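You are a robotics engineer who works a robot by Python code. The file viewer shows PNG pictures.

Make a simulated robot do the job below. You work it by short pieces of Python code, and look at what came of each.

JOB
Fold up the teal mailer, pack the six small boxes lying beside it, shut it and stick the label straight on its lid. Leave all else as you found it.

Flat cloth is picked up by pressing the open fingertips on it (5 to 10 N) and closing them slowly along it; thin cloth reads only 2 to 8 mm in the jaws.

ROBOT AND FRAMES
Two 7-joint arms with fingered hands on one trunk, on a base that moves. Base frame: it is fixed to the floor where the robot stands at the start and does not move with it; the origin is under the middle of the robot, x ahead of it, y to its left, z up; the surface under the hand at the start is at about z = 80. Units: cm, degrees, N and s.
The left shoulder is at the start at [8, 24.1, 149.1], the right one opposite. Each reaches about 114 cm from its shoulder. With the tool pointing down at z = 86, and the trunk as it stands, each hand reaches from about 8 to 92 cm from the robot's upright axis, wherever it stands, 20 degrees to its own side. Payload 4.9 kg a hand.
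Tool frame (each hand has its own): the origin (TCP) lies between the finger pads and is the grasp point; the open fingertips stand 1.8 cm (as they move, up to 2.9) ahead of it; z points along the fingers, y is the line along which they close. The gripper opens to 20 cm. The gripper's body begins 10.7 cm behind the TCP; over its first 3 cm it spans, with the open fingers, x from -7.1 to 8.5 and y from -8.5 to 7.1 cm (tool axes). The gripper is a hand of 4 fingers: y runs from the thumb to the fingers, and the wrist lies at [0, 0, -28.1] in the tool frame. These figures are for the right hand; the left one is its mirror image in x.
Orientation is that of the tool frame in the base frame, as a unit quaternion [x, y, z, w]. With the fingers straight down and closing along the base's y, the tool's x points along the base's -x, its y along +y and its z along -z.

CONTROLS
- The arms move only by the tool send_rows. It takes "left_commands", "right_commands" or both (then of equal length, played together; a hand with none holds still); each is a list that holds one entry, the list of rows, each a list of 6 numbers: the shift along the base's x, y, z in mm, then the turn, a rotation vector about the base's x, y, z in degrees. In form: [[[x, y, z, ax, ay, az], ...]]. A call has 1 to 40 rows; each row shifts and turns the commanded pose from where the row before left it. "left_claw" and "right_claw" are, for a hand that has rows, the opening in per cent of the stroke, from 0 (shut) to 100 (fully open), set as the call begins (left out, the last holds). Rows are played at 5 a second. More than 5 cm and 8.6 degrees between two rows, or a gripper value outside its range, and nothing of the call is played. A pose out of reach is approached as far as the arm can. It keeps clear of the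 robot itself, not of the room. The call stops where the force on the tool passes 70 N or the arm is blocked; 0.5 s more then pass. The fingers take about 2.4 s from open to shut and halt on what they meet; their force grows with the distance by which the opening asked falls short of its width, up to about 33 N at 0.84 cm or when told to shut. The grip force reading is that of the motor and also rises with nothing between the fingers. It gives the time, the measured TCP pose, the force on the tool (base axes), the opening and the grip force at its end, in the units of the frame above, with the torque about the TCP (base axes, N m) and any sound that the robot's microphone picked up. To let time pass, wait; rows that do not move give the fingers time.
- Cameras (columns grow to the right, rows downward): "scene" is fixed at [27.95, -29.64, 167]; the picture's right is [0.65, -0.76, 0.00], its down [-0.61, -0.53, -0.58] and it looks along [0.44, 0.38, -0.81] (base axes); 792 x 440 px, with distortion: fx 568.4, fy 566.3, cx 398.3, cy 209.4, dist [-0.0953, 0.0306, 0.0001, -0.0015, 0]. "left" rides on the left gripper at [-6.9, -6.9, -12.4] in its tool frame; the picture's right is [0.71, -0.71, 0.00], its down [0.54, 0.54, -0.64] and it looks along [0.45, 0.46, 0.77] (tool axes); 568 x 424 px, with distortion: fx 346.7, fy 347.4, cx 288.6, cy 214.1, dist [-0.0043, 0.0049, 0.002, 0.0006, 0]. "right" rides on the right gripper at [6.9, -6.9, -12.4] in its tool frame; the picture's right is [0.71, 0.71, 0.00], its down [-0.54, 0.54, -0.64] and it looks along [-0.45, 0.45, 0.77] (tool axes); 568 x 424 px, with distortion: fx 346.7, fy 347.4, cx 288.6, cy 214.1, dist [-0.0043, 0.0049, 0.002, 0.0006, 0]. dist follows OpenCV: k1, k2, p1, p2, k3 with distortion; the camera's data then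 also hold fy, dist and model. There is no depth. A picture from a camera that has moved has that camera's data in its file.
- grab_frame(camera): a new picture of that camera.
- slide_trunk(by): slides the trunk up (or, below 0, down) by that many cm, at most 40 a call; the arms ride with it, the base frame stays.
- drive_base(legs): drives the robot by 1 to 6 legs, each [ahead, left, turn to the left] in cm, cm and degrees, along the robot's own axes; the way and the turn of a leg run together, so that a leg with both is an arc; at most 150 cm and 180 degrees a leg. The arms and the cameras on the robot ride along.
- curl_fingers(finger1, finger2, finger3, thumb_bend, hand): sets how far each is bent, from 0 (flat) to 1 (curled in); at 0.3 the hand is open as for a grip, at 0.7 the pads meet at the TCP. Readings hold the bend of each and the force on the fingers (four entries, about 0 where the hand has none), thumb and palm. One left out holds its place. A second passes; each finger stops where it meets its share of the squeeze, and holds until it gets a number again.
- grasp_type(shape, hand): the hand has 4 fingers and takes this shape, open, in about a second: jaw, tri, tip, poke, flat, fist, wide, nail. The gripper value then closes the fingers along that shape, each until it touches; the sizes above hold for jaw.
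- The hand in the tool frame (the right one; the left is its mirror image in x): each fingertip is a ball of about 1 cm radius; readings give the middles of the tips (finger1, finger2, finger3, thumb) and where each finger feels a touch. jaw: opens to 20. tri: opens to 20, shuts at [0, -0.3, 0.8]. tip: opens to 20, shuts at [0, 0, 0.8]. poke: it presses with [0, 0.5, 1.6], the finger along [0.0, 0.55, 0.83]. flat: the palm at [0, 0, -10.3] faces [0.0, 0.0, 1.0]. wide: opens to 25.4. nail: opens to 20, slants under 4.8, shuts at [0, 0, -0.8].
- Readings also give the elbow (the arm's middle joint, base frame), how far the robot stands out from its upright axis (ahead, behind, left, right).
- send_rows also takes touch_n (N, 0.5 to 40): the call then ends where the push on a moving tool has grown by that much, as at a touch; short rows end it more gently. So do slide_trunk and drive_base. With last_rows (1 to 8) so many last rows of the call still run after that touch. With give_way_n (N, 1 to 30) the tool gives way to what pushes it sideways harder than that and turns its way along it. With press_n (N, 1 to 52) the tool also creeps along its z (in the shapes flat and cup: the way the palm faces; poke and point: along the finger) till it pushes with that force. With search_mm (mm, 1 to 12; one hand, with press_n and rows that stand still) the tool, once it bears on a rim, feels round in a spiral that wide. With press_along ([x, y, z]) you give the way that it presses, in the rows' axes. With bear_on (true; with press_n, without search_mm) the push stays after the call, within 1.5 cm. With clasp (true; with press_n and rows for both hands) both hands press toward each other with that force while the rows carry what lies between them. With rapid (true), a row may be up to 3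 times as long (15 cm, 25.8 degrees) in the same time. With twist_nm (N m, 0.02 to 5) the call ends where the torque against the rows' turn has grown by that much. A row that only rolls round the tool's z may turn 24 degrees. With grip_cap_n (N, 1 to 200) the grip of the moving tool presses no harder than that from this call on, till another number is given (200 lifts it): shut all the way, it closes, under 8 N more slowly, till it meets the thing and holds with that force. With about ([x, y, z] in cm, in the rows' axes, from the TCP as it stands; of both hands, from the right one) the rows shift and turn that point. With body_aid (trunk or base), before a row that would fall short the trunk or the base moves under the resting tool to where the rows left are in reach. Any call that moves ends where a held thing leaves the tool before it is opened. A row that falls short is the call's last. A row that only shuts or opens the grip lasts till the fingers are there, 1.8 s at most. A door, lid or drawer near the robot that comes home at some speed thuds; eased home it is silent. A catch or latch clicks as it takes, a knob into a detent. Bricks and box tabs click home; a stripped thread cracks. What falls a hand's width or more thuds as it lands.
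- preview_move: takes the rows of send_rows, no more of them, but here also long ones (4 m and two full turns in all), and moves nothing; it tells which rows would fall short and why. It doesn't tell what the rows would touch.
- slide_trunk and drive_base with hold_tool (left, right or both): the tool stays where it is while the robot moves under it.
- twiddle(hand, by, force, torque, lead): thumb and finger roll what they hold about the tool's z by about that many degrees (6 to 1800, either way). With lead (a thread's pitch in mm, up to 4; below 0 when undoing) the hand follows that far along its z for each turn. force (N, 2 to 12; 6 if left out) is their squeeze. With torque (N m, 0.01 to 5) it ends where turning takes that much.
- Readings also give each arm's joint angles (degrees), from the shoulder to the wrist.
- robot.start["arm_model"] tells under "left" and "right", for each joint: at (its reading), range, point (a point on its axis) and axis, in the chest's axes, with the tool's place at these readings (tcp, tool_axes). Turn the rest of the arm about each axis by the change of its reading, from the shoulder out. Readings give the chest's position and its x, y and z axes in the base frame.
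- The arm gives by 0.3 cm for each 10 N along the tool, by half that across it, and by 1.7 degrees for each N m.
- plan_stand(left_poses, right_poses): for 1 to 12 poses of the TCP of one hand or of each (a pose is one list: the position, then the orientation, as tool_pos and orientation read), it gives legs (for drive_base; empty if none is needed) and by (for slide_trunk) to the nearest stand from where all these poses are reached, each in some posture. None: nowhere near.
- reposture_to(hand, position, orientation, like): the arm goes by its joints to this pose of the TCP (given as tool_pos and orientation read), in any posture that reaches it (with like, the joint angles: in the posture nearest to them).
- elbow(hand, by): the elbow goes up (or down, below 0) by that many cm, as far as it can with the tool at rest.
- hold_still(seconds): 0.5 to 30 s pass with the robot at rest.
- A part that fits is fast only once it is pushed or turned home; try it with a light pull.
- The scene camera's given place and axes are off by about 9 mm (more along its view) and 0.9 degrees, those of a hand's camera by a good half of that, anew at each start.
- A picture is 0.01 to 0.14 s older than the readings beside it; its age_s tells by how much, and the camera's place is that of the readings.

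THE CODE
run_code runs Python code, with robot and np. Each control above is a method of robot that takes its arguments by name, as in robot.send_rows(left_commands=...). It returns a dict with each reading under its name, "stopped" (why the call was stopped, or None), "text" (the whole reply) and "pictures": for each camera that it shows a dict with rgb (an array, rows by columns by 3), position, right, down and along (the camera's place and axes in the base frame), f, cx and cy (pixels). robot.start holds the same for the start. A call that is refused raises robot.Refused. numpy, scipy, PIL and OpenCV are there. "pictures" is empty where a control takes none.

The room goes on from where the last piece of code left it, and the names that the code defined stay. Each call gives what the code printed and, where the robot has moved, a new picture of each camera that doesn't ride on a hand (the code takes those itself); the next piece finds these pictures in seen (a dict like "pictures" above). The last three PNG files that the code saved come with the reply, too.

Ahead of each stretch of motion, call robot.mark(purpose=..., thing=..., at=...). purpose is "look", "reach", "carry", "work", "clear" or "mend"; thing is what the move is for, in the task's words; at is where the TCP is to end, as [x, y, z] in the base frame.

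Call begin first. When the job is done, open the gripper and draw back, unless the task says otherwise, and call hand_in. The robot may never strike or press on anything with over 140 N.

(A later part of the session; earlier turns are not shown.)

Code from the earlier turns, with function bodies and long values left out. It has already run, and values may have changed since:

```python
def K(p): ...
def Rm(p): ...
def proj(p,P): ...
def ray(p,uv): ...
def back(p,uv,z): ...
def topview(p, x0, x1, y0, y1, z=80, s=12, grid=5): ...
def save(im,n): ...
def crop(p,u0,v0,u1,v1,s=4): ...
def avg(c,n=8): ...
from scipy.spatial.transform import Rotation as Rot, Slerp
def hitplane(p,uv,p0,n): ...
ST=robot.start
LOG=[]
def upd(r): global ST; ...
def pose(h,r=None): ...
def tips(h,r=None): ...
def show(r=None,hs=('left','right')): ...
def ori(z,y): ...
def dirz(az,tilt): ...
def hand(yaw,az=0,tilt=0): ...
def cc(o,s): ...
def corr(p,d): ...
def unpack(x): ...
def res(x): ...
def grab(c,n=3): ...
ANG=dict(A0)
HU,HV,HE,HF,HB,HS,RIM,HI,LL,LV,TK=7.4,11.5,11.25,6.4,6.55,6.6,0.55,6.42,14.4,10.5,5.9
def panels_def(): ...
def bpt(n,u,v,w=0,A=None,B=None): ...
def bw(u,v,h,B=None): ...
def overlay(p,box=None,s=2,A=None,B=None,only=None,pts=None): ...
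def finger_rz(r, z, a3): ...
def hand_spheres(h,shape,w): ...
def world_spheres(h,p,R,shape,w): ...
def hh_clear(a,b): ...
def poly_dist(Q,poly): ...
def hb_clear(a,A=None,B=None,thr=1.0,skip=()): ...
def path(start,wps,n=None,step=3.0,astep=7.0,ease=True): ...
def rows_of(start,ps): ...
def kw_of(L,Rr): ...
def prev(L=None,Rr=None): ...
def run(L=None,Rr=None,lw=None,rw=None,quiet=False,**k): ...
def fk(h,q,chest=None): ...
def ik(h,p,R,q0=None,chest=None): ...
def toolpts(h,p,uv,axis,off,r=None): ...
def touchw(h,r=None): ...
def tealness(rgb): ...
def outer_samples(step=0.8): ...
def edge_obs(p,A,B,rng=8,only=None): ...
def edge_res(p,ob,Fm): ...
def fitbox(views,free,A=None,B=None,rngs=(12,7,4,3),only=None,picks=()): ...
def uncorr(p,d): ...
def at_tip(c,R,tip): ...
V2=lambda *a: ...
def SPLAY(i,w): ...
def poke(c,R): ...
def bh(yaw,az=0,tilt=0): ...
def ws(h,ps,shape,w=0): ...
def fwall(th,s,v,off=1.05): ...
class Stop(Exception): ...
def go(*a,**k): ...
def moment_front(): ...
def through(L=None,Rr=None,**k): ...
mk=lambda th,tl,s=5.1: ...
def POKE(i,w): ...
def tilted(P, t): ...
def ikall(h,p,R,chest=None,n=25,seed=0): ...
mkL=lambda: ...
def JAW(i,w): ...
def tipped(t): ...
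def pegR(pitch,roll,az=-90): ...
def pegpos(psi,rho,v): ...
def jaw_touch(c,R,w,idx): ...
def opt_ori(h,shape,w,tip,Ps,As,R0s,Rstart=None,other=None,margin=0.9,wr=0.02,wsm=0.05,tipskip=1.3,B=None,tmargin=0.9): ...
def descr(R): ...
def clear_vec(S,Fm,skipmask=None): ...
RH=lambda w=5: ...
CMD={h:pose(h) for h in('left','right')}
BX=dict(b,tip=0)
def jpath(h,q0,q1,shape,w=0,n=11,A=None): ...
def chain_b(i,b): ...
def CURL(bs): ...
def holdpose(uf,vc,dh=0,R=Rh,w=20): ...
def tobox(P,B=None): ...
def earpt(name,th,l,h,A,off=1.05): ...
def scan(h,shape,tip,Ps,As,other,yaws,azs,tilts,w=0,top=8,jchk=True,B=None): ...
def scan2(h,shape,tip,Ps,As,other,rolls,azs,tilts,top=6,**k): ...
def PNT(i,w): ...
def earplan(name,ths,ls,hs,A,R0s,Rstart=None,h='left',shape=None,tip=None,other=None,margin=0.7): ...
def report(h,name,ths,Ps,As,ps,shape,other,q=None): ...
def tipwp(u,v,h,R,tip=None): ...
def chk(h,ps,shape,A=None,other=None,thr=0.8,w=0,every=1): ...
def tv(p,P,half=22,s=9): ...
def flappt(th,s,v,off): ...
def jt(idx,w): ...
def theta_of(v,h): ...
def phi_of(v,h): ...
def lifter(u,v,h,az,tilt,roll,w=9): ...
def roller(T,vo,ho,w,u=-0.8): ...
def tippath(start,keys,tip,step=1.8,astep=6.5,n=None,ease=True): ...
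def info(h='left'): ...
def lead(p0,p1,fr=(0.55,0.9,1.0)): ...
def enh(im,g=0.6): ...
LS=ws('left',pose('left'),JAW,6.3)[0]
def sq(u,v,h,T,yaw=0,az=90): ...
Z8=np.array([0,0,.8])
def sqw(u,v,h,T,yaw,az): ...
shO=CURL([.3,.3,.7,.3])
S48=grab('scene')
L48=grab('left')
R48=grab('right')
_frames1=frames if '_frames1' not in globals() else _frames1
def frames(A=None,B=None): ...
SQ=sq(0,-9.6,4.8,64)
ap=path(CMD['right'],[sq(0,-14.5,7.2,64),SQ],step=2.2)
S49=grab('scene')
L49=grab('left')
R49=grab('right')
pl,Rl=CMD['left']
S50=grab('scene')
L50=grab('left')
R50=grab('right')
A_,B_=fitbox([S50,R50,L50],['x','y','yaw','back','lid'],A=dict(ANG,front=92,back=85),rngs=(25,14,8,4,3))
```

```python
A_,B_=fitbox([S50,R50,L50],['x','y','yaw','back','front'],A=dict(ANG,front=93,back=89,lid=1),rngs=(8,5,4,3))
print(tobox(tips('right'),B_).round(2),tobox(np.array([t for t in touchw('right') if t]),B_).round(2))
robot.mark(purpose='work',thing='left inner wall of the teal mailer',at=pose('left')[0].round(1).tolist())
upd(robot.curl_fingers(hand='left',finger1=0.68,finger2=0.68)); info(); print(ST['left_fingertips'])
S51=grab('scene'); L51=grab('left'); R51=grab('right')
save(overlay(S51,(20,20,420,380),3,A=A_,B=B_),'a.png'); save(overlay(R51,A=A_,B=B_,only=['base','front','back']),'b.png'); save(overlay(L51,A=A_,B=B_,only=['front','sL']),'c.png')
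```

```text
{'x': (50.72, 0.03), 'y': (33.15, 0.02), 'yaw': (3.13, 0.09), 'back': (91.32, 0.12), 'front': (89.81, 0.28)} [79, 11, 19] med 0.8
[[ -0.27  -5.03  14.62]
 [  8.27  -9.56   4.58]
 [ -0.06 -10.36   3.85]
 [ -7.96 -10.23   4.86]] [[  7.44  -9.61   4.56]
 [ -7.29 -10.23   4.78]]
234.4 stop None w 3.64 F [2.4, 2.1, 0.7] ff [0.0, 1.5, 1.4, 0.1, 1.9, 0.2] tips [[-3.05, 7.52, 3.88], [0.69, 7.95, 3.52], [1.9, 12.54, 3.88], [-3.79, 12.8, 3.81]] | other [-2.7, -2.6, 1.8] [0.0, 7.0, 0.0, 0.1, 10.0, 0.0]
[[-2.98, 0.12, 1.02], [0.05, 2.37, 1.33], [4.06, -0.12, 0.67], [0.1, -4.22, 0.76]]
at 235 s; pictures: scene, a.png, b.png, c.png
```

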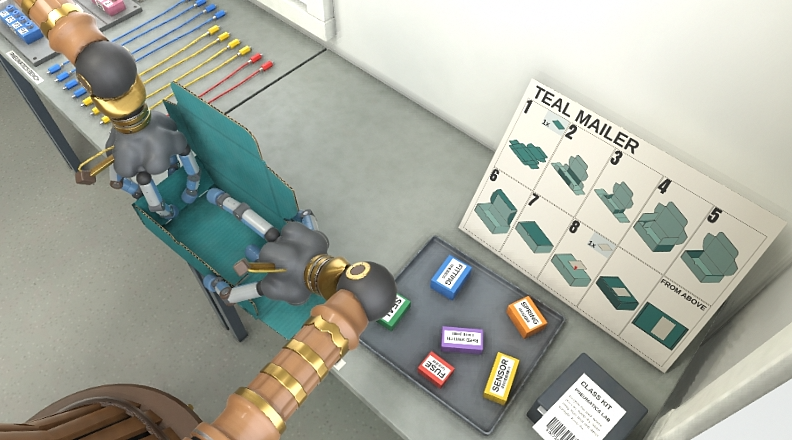

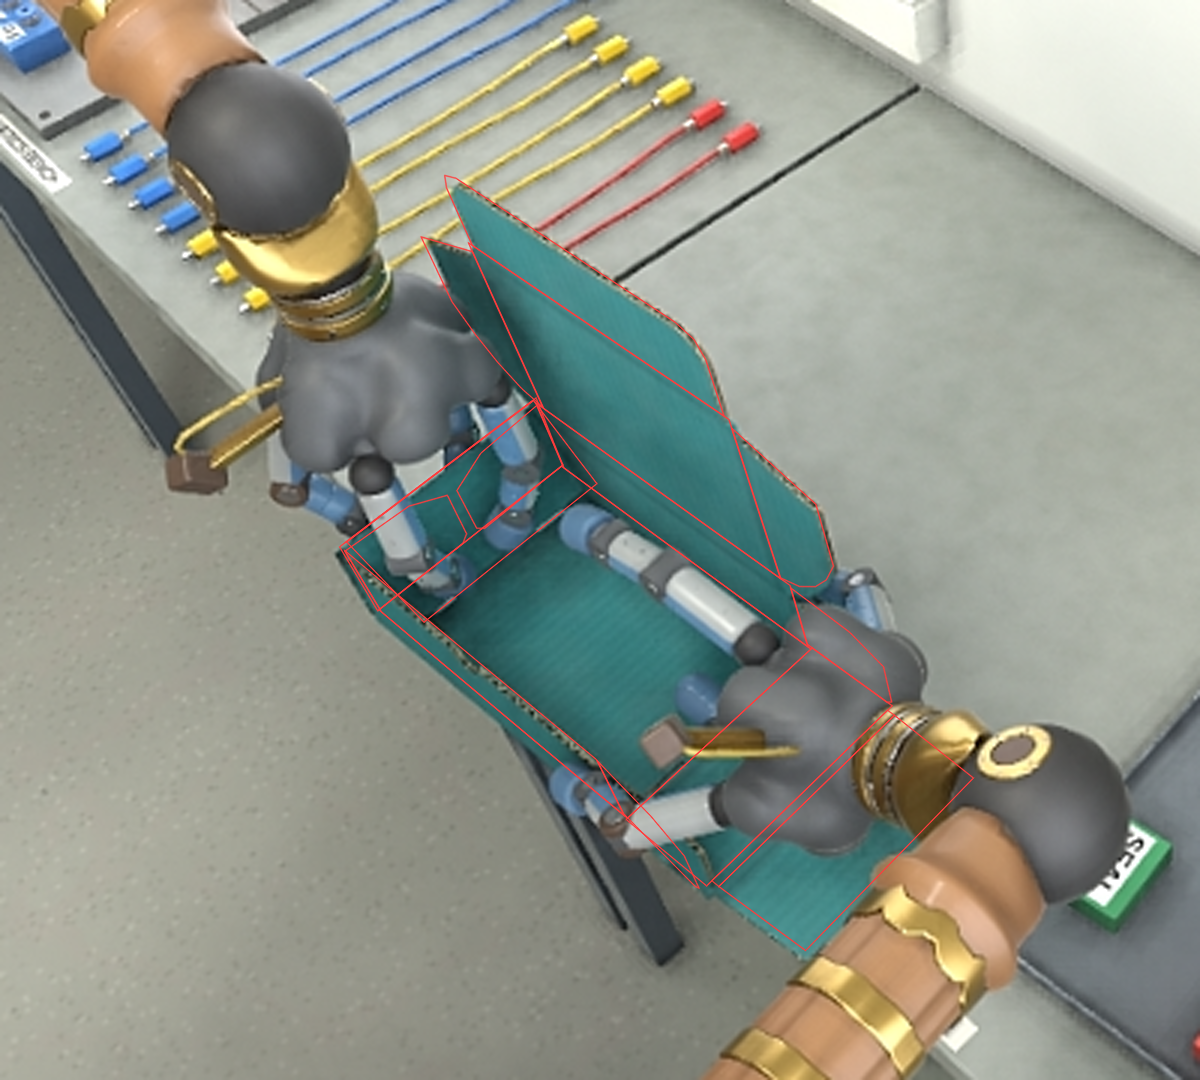

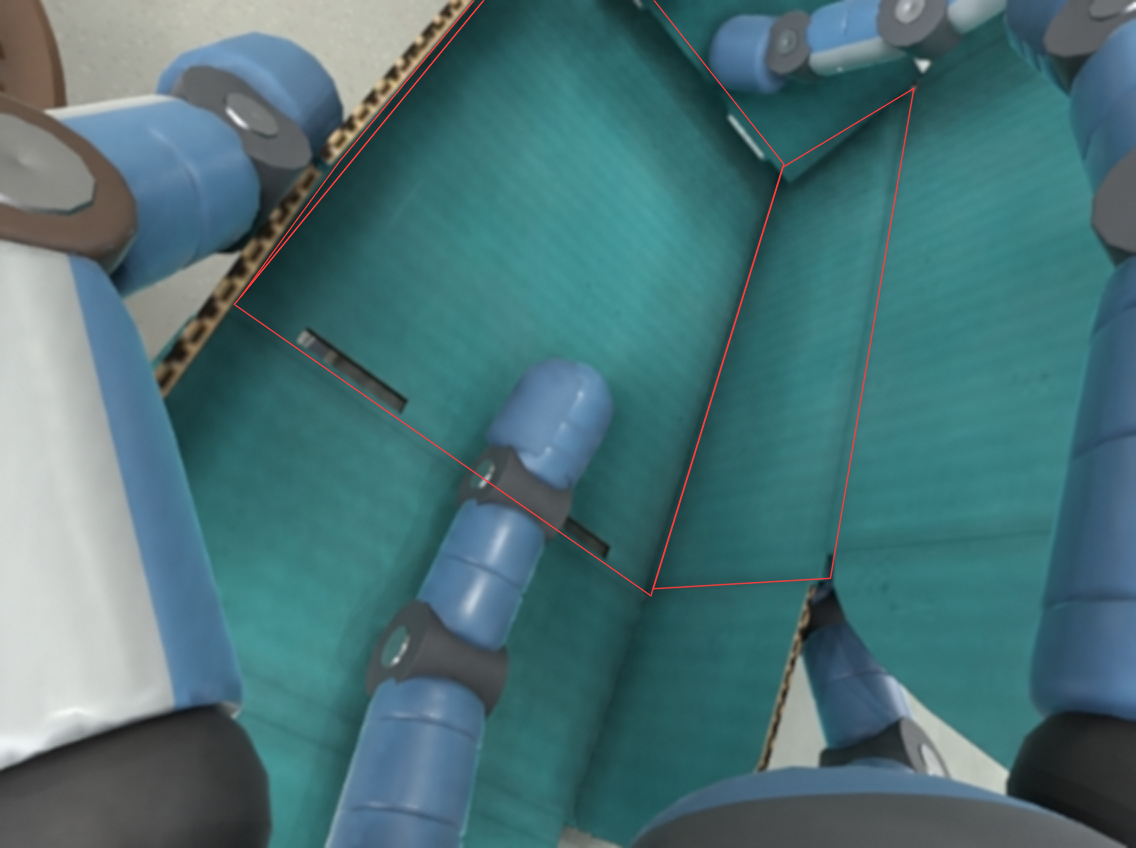

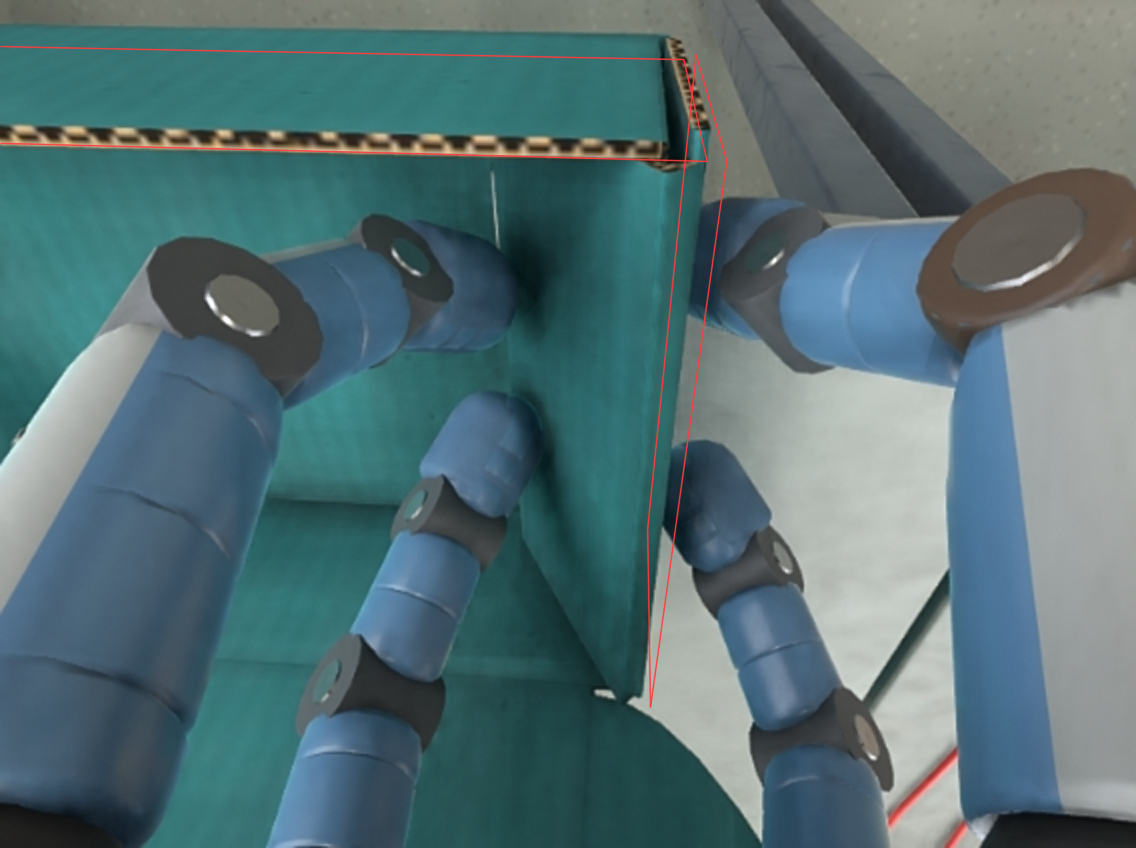

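```python
BX.update(x=50.5,y=32.85,yaw=3.6); ANG.update(front=92,back=91,lid=1)
p,R=pose('left'); CMD['left']=(p,R); print(tobox(p+R.apply(Z8)))
tg=at_tip(bw(-0.8,11.2,3.3),bh(-45,-90,2),Z8)
r=run(path((p,R),[tg],n=6)+[tg]*2,lw=0,grip_cap_n=22,quiet=True); info(); print(ST['left_fingertips'],ST['left_grasp_force']); print([k for k in r if k not in robot.start])
S52=grab('scene'); L52=grab('left'); R52=grab('right')
save(crop(S52,100,130,330,330,5),'a.png'); save(crop(R52,0,0,568,424,2),'b.png'); save(crop(L52,0,0,568,424,2),'c.png')
```

```text
[-1.15  9.58  3.95]
236.6 stop None w 4.09 F [0.0, -5.5, -0.3] ff [0.0, 23.2, 9.8, 0.0, 6.9, 0.1] tips [[-1.76, 10.36, 3.75], [-0.4, 10.36, 3.55], [0.64, 12.67, 3.81], [-2.99, 12.66, 3.81]] | other [-1.3, 5.5, 1.7] [0.1, 6.6, 0.0, 0.1, 7.2, 0.0]
[[-0.8, -0.29, 0.41], [0.17, 0.66, 0.6], [2.53, -0.22, 0.25], [-0.04, -2.79, 0.26]] 21.8
['left_mean force', 'left_touch', 'right_mean force', 'right_touch', "left joints allow a turn about the tool's z of"]
at 237 s; pictures: scene, a.png, b.png, c.png
```

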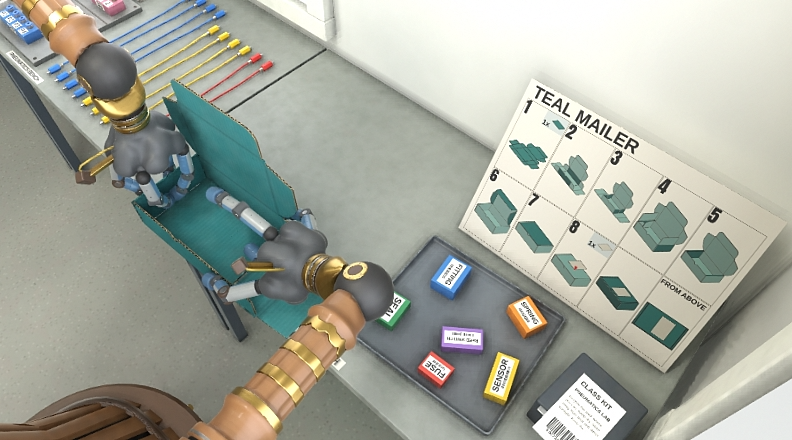

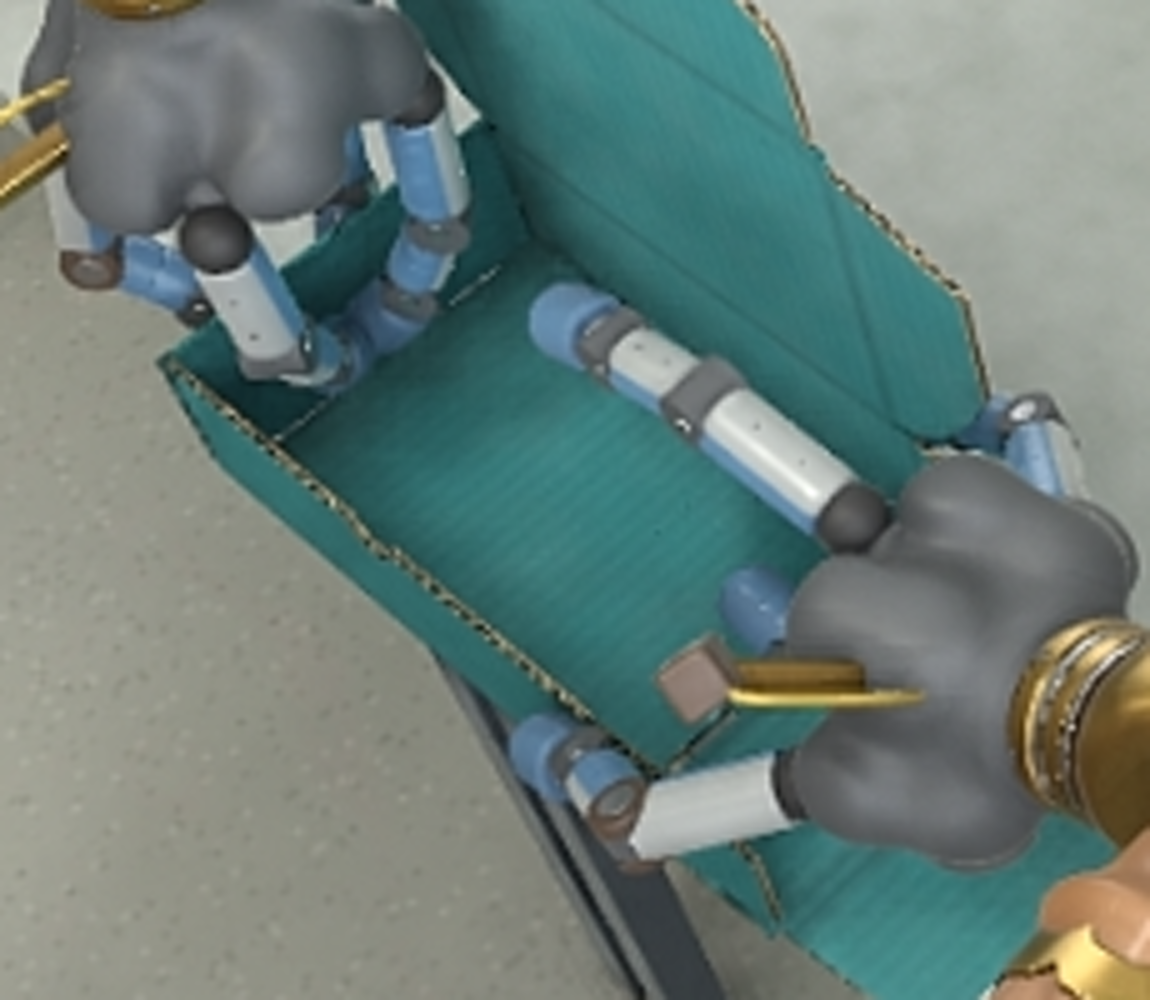

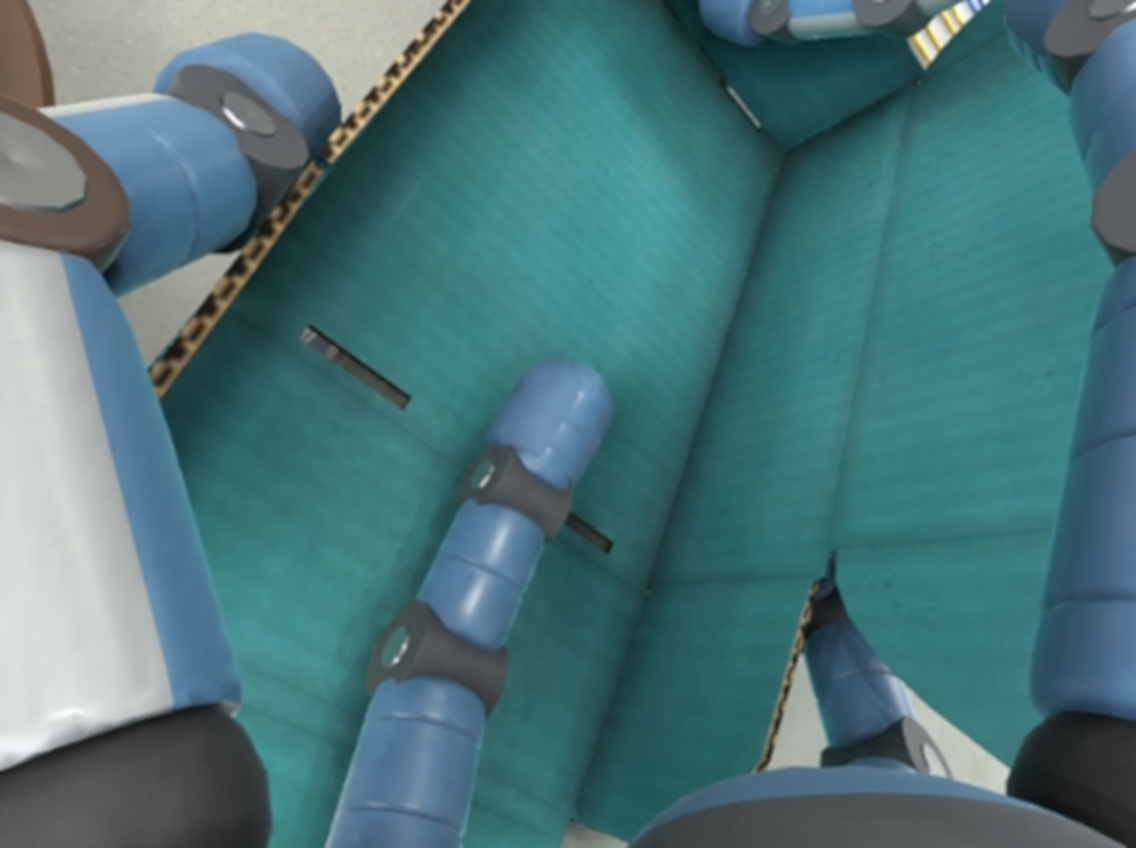

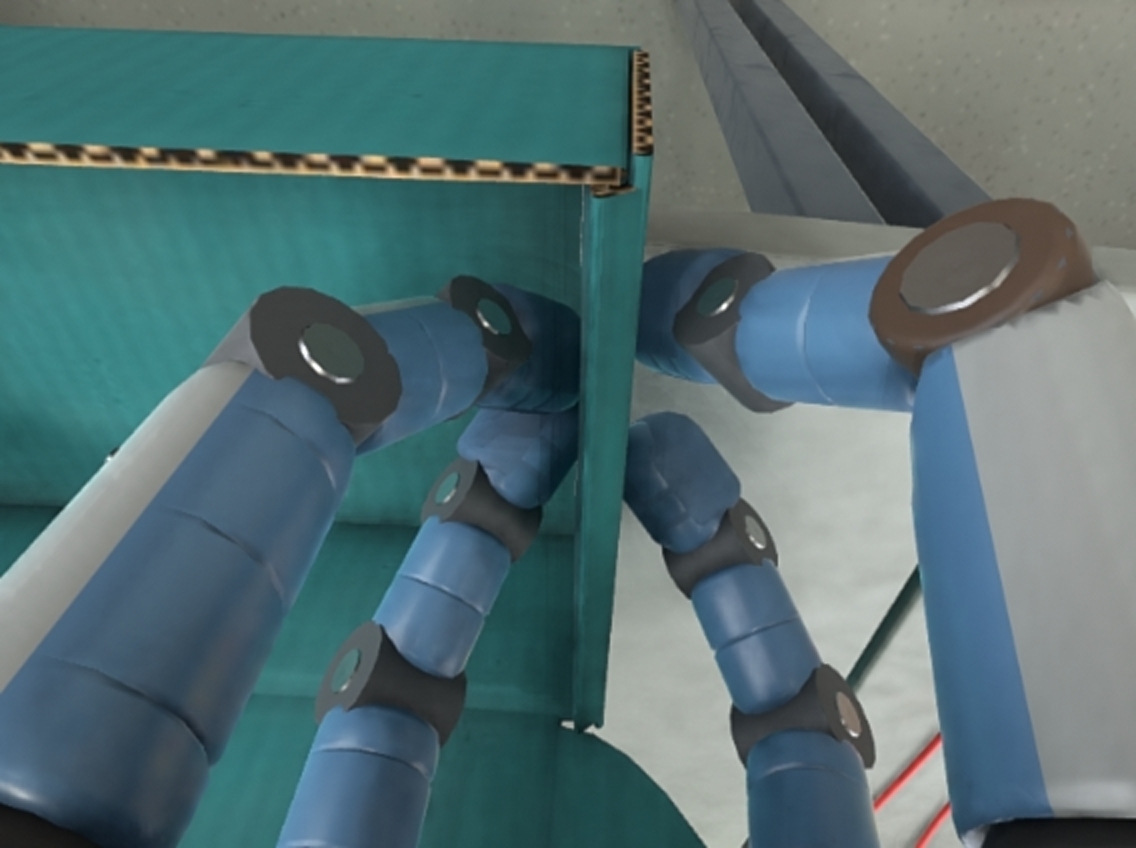

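```python
def sounds(r=None):
    r=r or ST
    for l in r['text'].split('\n'):
        if any(w in l.lower() for w in('click','sound','thud','micro','heard','crack')): print('   >>',l)
for r in LOG[-6:]: sounds(r)
robot.mark(purpose='work',thing='tabs of the left inner wall',at=(pose('left')[0]-[0,0,0.5]).round(1).tolist())
r=run([CMD['left']]*7,press_n=15,press_along=[0,0,-1],quiet=True); info(); sounds(); print(ST['left_grasp_force'],[k for k in r if k not in robot.start])
S53=grab('scene',8); L53=grab('left'); R53=grab('right',8)
save(crop(S53,100,130,330,330,5),'a.png'); save(crop(R53,300,0,500,110,6),'b.png'); save(crop(L53,0,0,568,424,2),'c.png')
```

```text
238.5 stop None w 4.06 F [0.0, -4.5, 14.8] ff [0.0, 25.8, 13.6, 0.0, 7.1, 0.1] tips [[-1.73, 10.36, 3.51], [-0.28, 10.42, 3.34], [0.73, 12.75, 3.55], [-2.9, 12.74, 3.54]] | other [-0.6, 6.2, 0.7] [0.1, 6.3, 0.0, 0.0, 7.2, 0.0]
21.5 ['left_mean force', 'left_touch', 'right_mean force', 'right_touch', "left joints allow a turn about the tool's z of"]
at 238 s; pictures: scene, a.png, b.png, c.png
```

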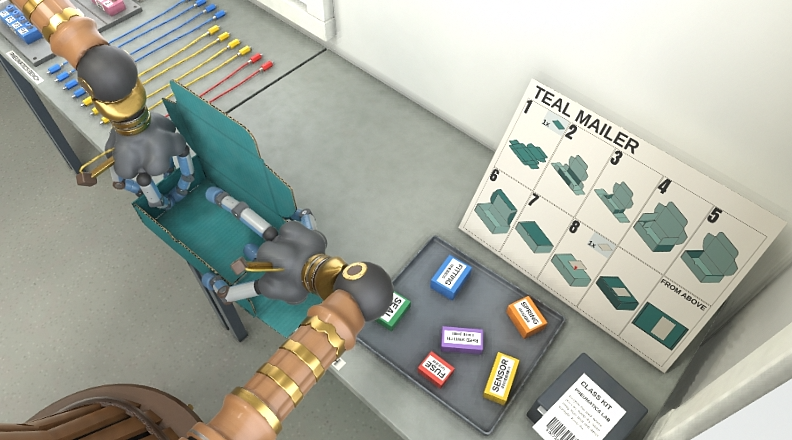

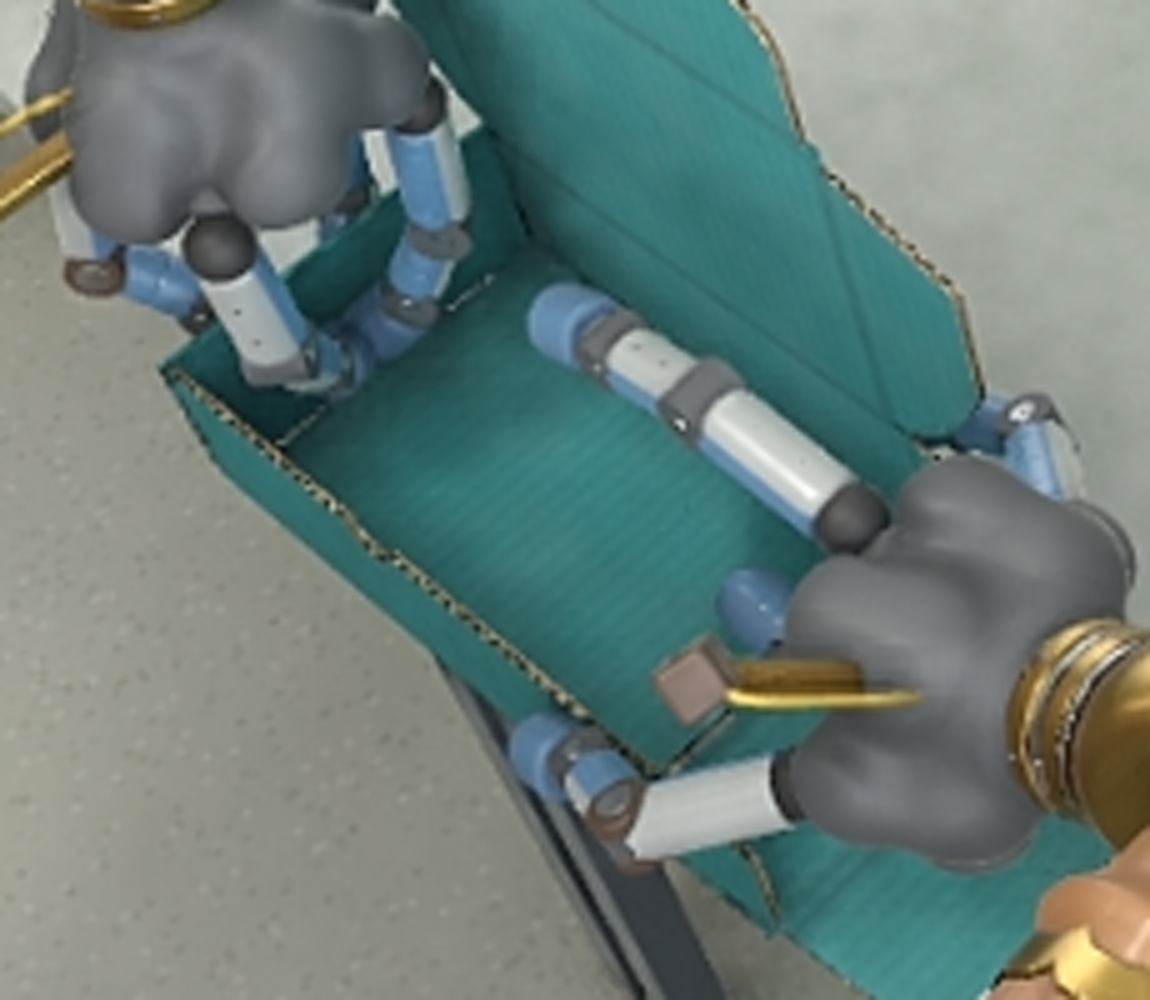

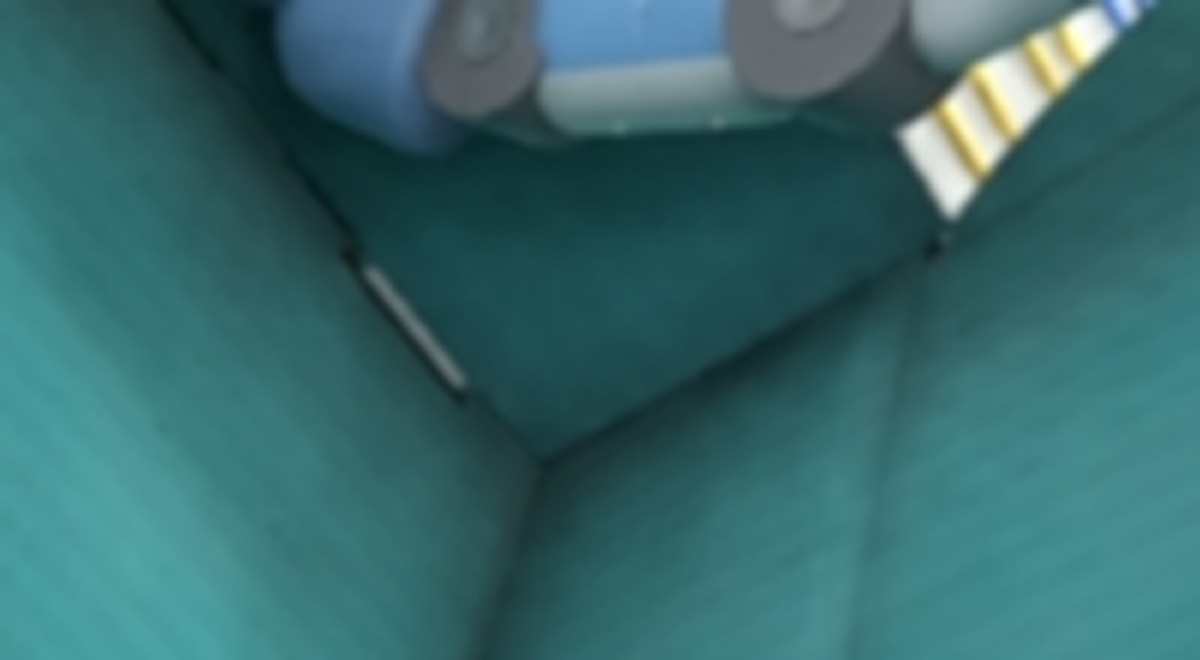

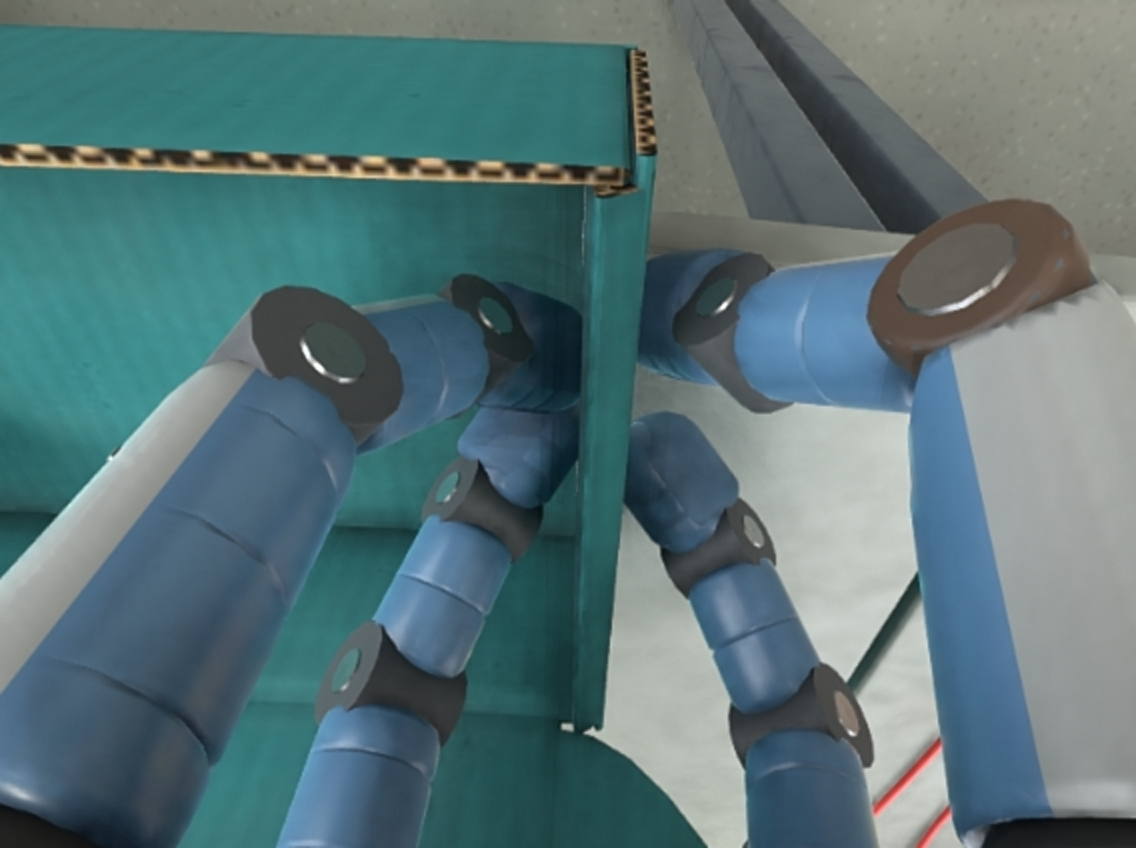

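```python
L53=grab('left',12)
A_,B_=fitbox([S53,R53,L53],['x','y','yaw','back','front'],A=dict(ANG,front=92,back=90,lid=1,sL=90,r1L=90,r2L=90),rngs=(8,5,4,3))
A3=dict(A_,sL=90,r1L=90,r2L=90)
a=enh(crop(L53,270,10,350,140,9)); b=overlay(L53,(270,10,350,140),9,A=A3,B=B_,only=['sL','r1L','r2L','front'])
save(np.hstack([a,b]),'a.png')
a=enh(crop(R53,330,10,480,100,8)); b=overlay(R53,(330,10,480,100),8,A=A3,B=B_,only=['sL','r1L','r2L','back'])
save(np.vstack([a,b]),'b.png')
print(LOG[-1]['text'])
```

```text
{'x': (50.42, 0.04), 'y': (32.98, 0.03), 'yaw': (2.76, 0.1), 'back': (90.96, 0.13), 'front': (91.4, 0.45)} [69, 8, 14] med 0.3
clock: 238.5
left_tool_pos: [48.93, 43.58, 83.92]
left_orientation: [0.911, 0.413, -0.006, 0.016]
left_wrist_force: [0.0, -4.5, 14.8]
left_mean force: [0.04, -4.31, 12.94]
left_wrist_torque: [0.11, -0.02, 0.11]
left_grip_width: 4.06
left_grasp_force: 21.5
left_shape: jaw
left_bend: [0.71, 0.72, 0.66, 0.6]
left_finger forces: [0.0, 25.8, 13.6, 0.0, 7.1, 0.1]
left_fingertips: [[-0.9, -0.29, 0.37], [0.17, 0.7, 0.54], [2.53, -0.22, 0.25], [-0.04, -2.79, 0.26]]
left_touch: [-, [0.04, 0.24, 0.48], [2.02, 0.32, 0.63], [-0.53, -2.38, 0.33]]
left_joint angles: [34.8, 76.5, -130.7, 106.7, 61.0, -55.3, 44.5]
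left_elbow: [42.16, 77.75, 135.9]
right_tool_pos: [51.06, 22.84, 85.12]
right_orientation: [0.577, 0.621, 0.359, -0.389]
right_wrist_force: [-0.6, 6.2, 0.7]
right_mean force: [-1.05, 6.48, 0.81]
right_wrist_torque: [0.03, 0.08, 0.05]
right_grip_width: 12.26
right_grasp_force: 6.6
right_shape: fingers
right_bend: [0.3, 0.42, 0.7, 0.42]
right_finger forces: [0.1, 6.3, 0.0, 0.0, 7.2, 0.0]
right_fingertips: [[10.99, -0.04, 0.79], [0.0, 7.96, 0.9], [-1.03, 0.03, 0.76], [-0.06, -8.49, 0.82]]
right_touch: [-, [0.0, 7.34, 0.89], -, [-0.01, -7.58, 0.52]]
right_joint angles: [76.9, 19.5, -87.1, 80.9, 84.0, -84.1, -5.6]
right_elbow: [12.89, -5.84, 106.91]
left joints allow a turn about the tool's z of: [230.0, -260.0]
trunk travel left (down, up): [-50.9, 33.1]
robot x, y, heading: [-2.95, 31.88, 0.0]
stands out: [65.2, 30.0, 54.7, 45.4]
chest position: [-2.37, 32.02, 149.09]
chest axes: [[1.0, -0.0016, -0.0027], [0.0016, 1.0, 0.0], [0.0027, -0.0001, 1.0]]
at 238 s; pictures: a.png, b.png
```

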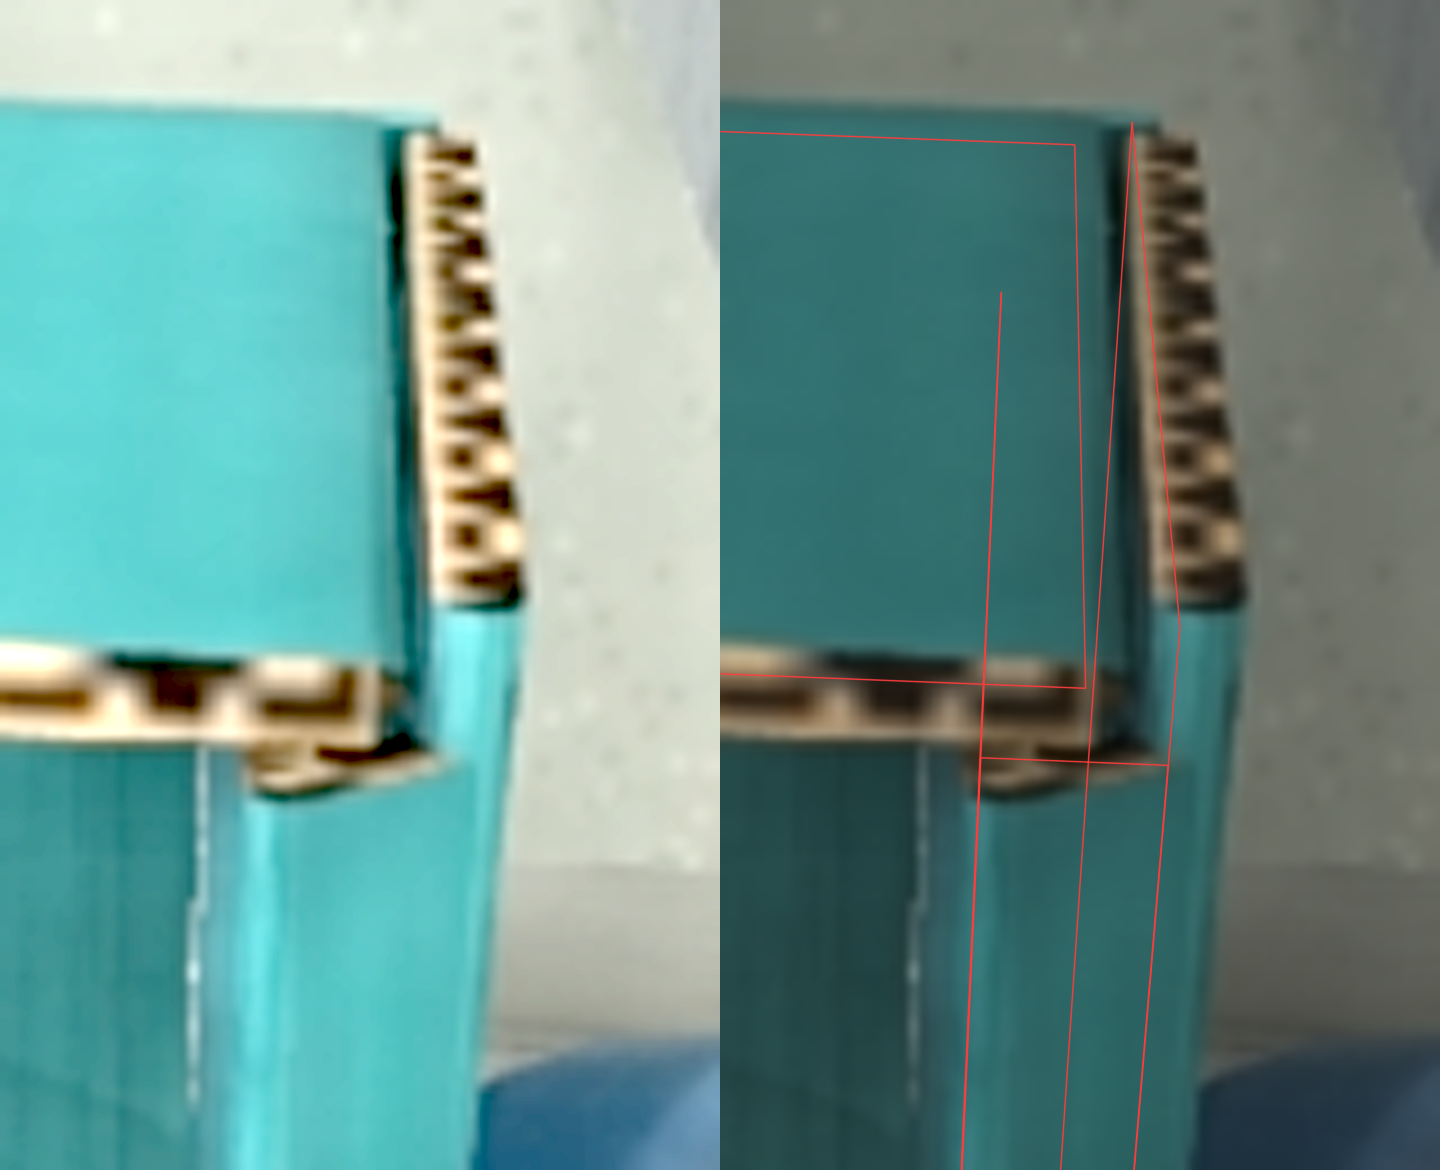

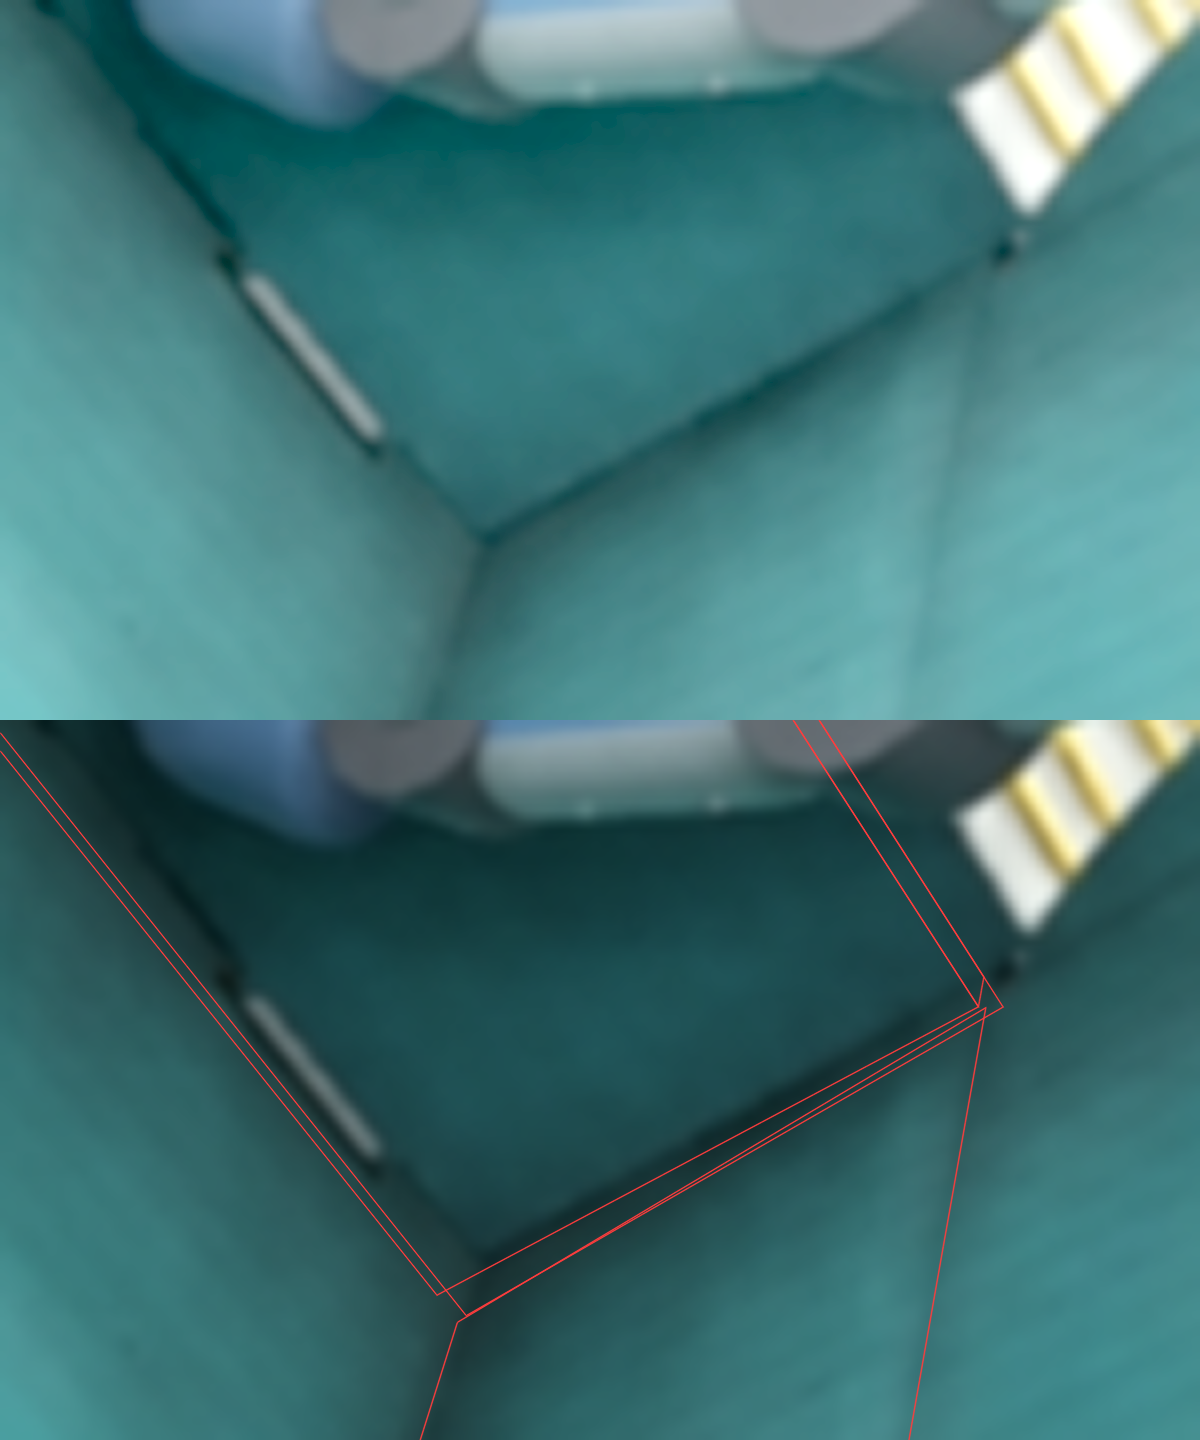

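```python
BX.update(x=50.45,y=33.05,yaw=3.1); ANG.update(front=91.5,back=91,sL=90,r1L=90,r2L=90,eBL=90,eFL=90)
Tb=tobox(tips('left')); print(Tb.round(2)); vc=(Tb[:2,1].mean()+Tb[2:,1].mean())/2-0.1
p,R=pose('left'); c0=tobox(p+R.apply(Z8)); print(c0,vc)
def leanR(lam,psi): 
    a=np.radians(BX['yaw']); return Rot.from_rotvec(-np.radians(lam)*np.array([-np.sin(a),np.cos(a),0]))*bh(-psi)
keys=[(20,41,0.25),(34,30,0.55),(43,15,0.85),(45,0,1)]
wp=[at_tip(bw(c0[0]+0.2*f,c0[1]+(vc-c0[1])*f,3.3+0.3*f),leanR(l,s),Z8) for l,s,f in keys]
CMD['left']=(p,R)
trn=tippath((p,R),wp,Z8,astep=5.5)
shP=CURL([.685,.46,.685,.3]); RS=ws('right',pose('right'),CURL([.3,.41,.7,.41]))[0]
for s in trn:
    S=ws('left',s,shP); print(descr(s[1]),tobox(s[0]+s[1].apply([0,7,.8])).round(1),{k:v for k,v in hb_clear(S,thr=0.7).items() if not k.endswith(('f1.2','f3.2'))},hh_clear(S,(RS,['']*len(RS)))[0])
r=prev(trn)
```

```text
[[-1.78 10.14  3.51]
 [-0.33 10.21  3.34]
 [ 0.66 12.55  3.55]
 [-2.97 12.51  3.54]]
[-0.95 10.57  3.07] 11.253162076861322
yaw -41 az -31 tilt 3 [4.1 5.7 3.5] {'eBL:f3.1': 0.55, 'sL:f3.1': 0.3} 7.97
yaw -40 az -8 tilt 7 [4.1 5.8 4. ] {'eBL:f3.1': 0.61, 'sL:f3.1': 0.36} 8.1
yaw -39 az -1 tilt 12 [4.1 6.  4.4] {'eBL:f3.1': 0.68, 'sL:f3.1': 0.42} 8.28
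yaw -38 az 2 tilt 17 [4.1 6.1 4.9] {'front:f1.0': 0.55, 'front:f1.1': 0.65, 'sL:f3.1': 0.48} 8.49
yaw -37 az 3 tilt 21 [4.1 6.3 5.3] {'front:f1.0': 0.26, 'front:f1.1': 0.36, 'sL:f3.1': 0.57} 8.45
yaw -34 az 2 tilt 25 [4.2 6.6 5.8] {'front:f1.0': 0.18, 'front:f1.1': 0.28} 8.69
yaw -31 az 2 tilt 29 [4.2 6.9 6.2] {'front:f1.0': 0.14, 'front:f1.1': 0.24} 8.93
yaw -28 az 3 tilt 33 [4.2 7.3 6.7] {'front:f1.0': -0.06, 'front:f1.1': 0.25} 9.19
yaw -24 az 3 tilt 35 [4.2 7.7 7.1] {'front:f1.0': -0.13, 'front:f1.1': 0.34} 9.63
yaw -20 az 3 tilt 38 [4.2 8.3 7.5] {'front:f1.0': -0.08, 'front:f1.1': 0.49} 10.19
yaw -16 az 3 tilt 40 [4.2 8.8 7.8] {'front:f1.0': -0.0, 'front:f1.1': 0.64} 10.76
yaw -12 az 3 tilt 43 [4.2 9.3 8.2] {'front:f1.0': 0.08} 11.12
yaw -7 az 3 tilt 44 [4.2 9.9 8.3] {'front:f1.0': 0.43} 11.27
yaw -3 az 3 tilt 44 [ 4.2 10.5  8.4] {'r1L:f2.2': 0.67, 'r2L:f2.2': 0.67} 11.44
yaw 1 az 3 tilt 45 [ 4.2 11.   8.5] {'r1L:f2.2': 0.69, 'r2L:f2.2': 0.69} 11.47
yaw 3 az 3 tilt 45 [ 4.2 11.3  8.5] {} 11.39
every row is in reach
left fingertips at the last pose, as now bent (base frame): [[48.6, 43.6, 83.1], [49.3, 44.7, 83.8], [48.3, 47.0, 83.4], [46.7, 44.4, 81.4]]
at 238 s; pictures: scene
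```

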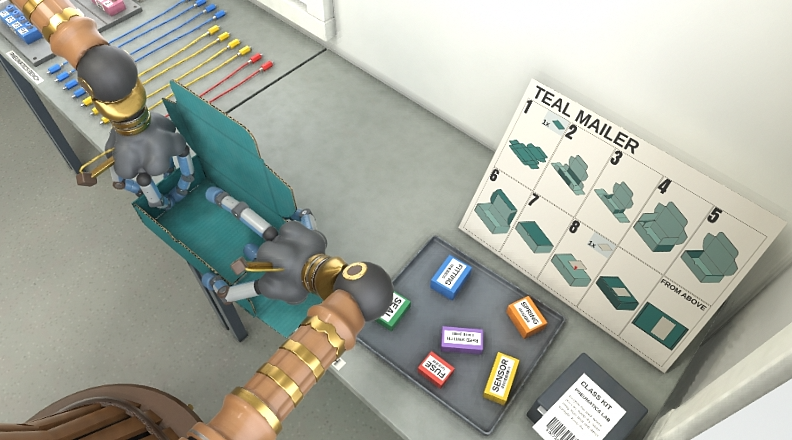

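```python
keys=[(8,31,0.35),(22,22,0.7),(36,17,0.9),(44,9,1),(45,0,1)]
wp=[at_tip(bw(c0[0]+0.7*f,c0[1]+(vc-c0[1])*f,3.3+0.25*f),leanR(l,s),Z8) for l,s,f in keys]
trn=tippath((p,R),wp,Z8,astep=5.5); worst={}
for s in trn:
    for k,v in hb_clear(ws('left',s,shP),thr=0.7).items():
        if not k.endswith(('f1.2','f3.2')): worst[k]=min(worst.get(k,9),v)
print(worst,len(trn))
r=prev(trn)
if 'every row is in reach' in r['text'] and min(worst.values())>0.05:
    robot.mark(purpose='work',thing='top of the left inner wall',at=trn[-1][0].round(1).tolist())
    upd(robot.curl_fingers(hand='left',finger1=0.74,finger2=0.46,finger3=0.72,thumb_bend=0.3)); info(); print(ST['left_fingertips']); sounds()
    S54=grab('scene'); L54=grab('left'); save(crop(S54,100,130,330,330,5),'a.png'); save(crop(L54,0,0,568,424,2),'c.png')
```

```text
{'lid:f2.0': 0.03, 'lid:f2.1': 0.1, 'eBL:f3.1': 0.65, 'sL:f3.1': 0.4, 'back:f2.1': 0.12, 'back:f2.2': 0.22, 'lid:f2.2': 0.2, 'r1L:f2.2': 0.64, 'r2L:f2.2': 0.64, 'sL:f2.2': 0.69} 15
every row is in reach
left fingertips at the last pose, as now bent (base frame): [[49.1, 43.6, 83.1], [49.8, 44.7, 83.8], [48.8, 47.0, 83.3], [47.2, 44.4, 81.4]]
at 238 s; pictures: scene
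```

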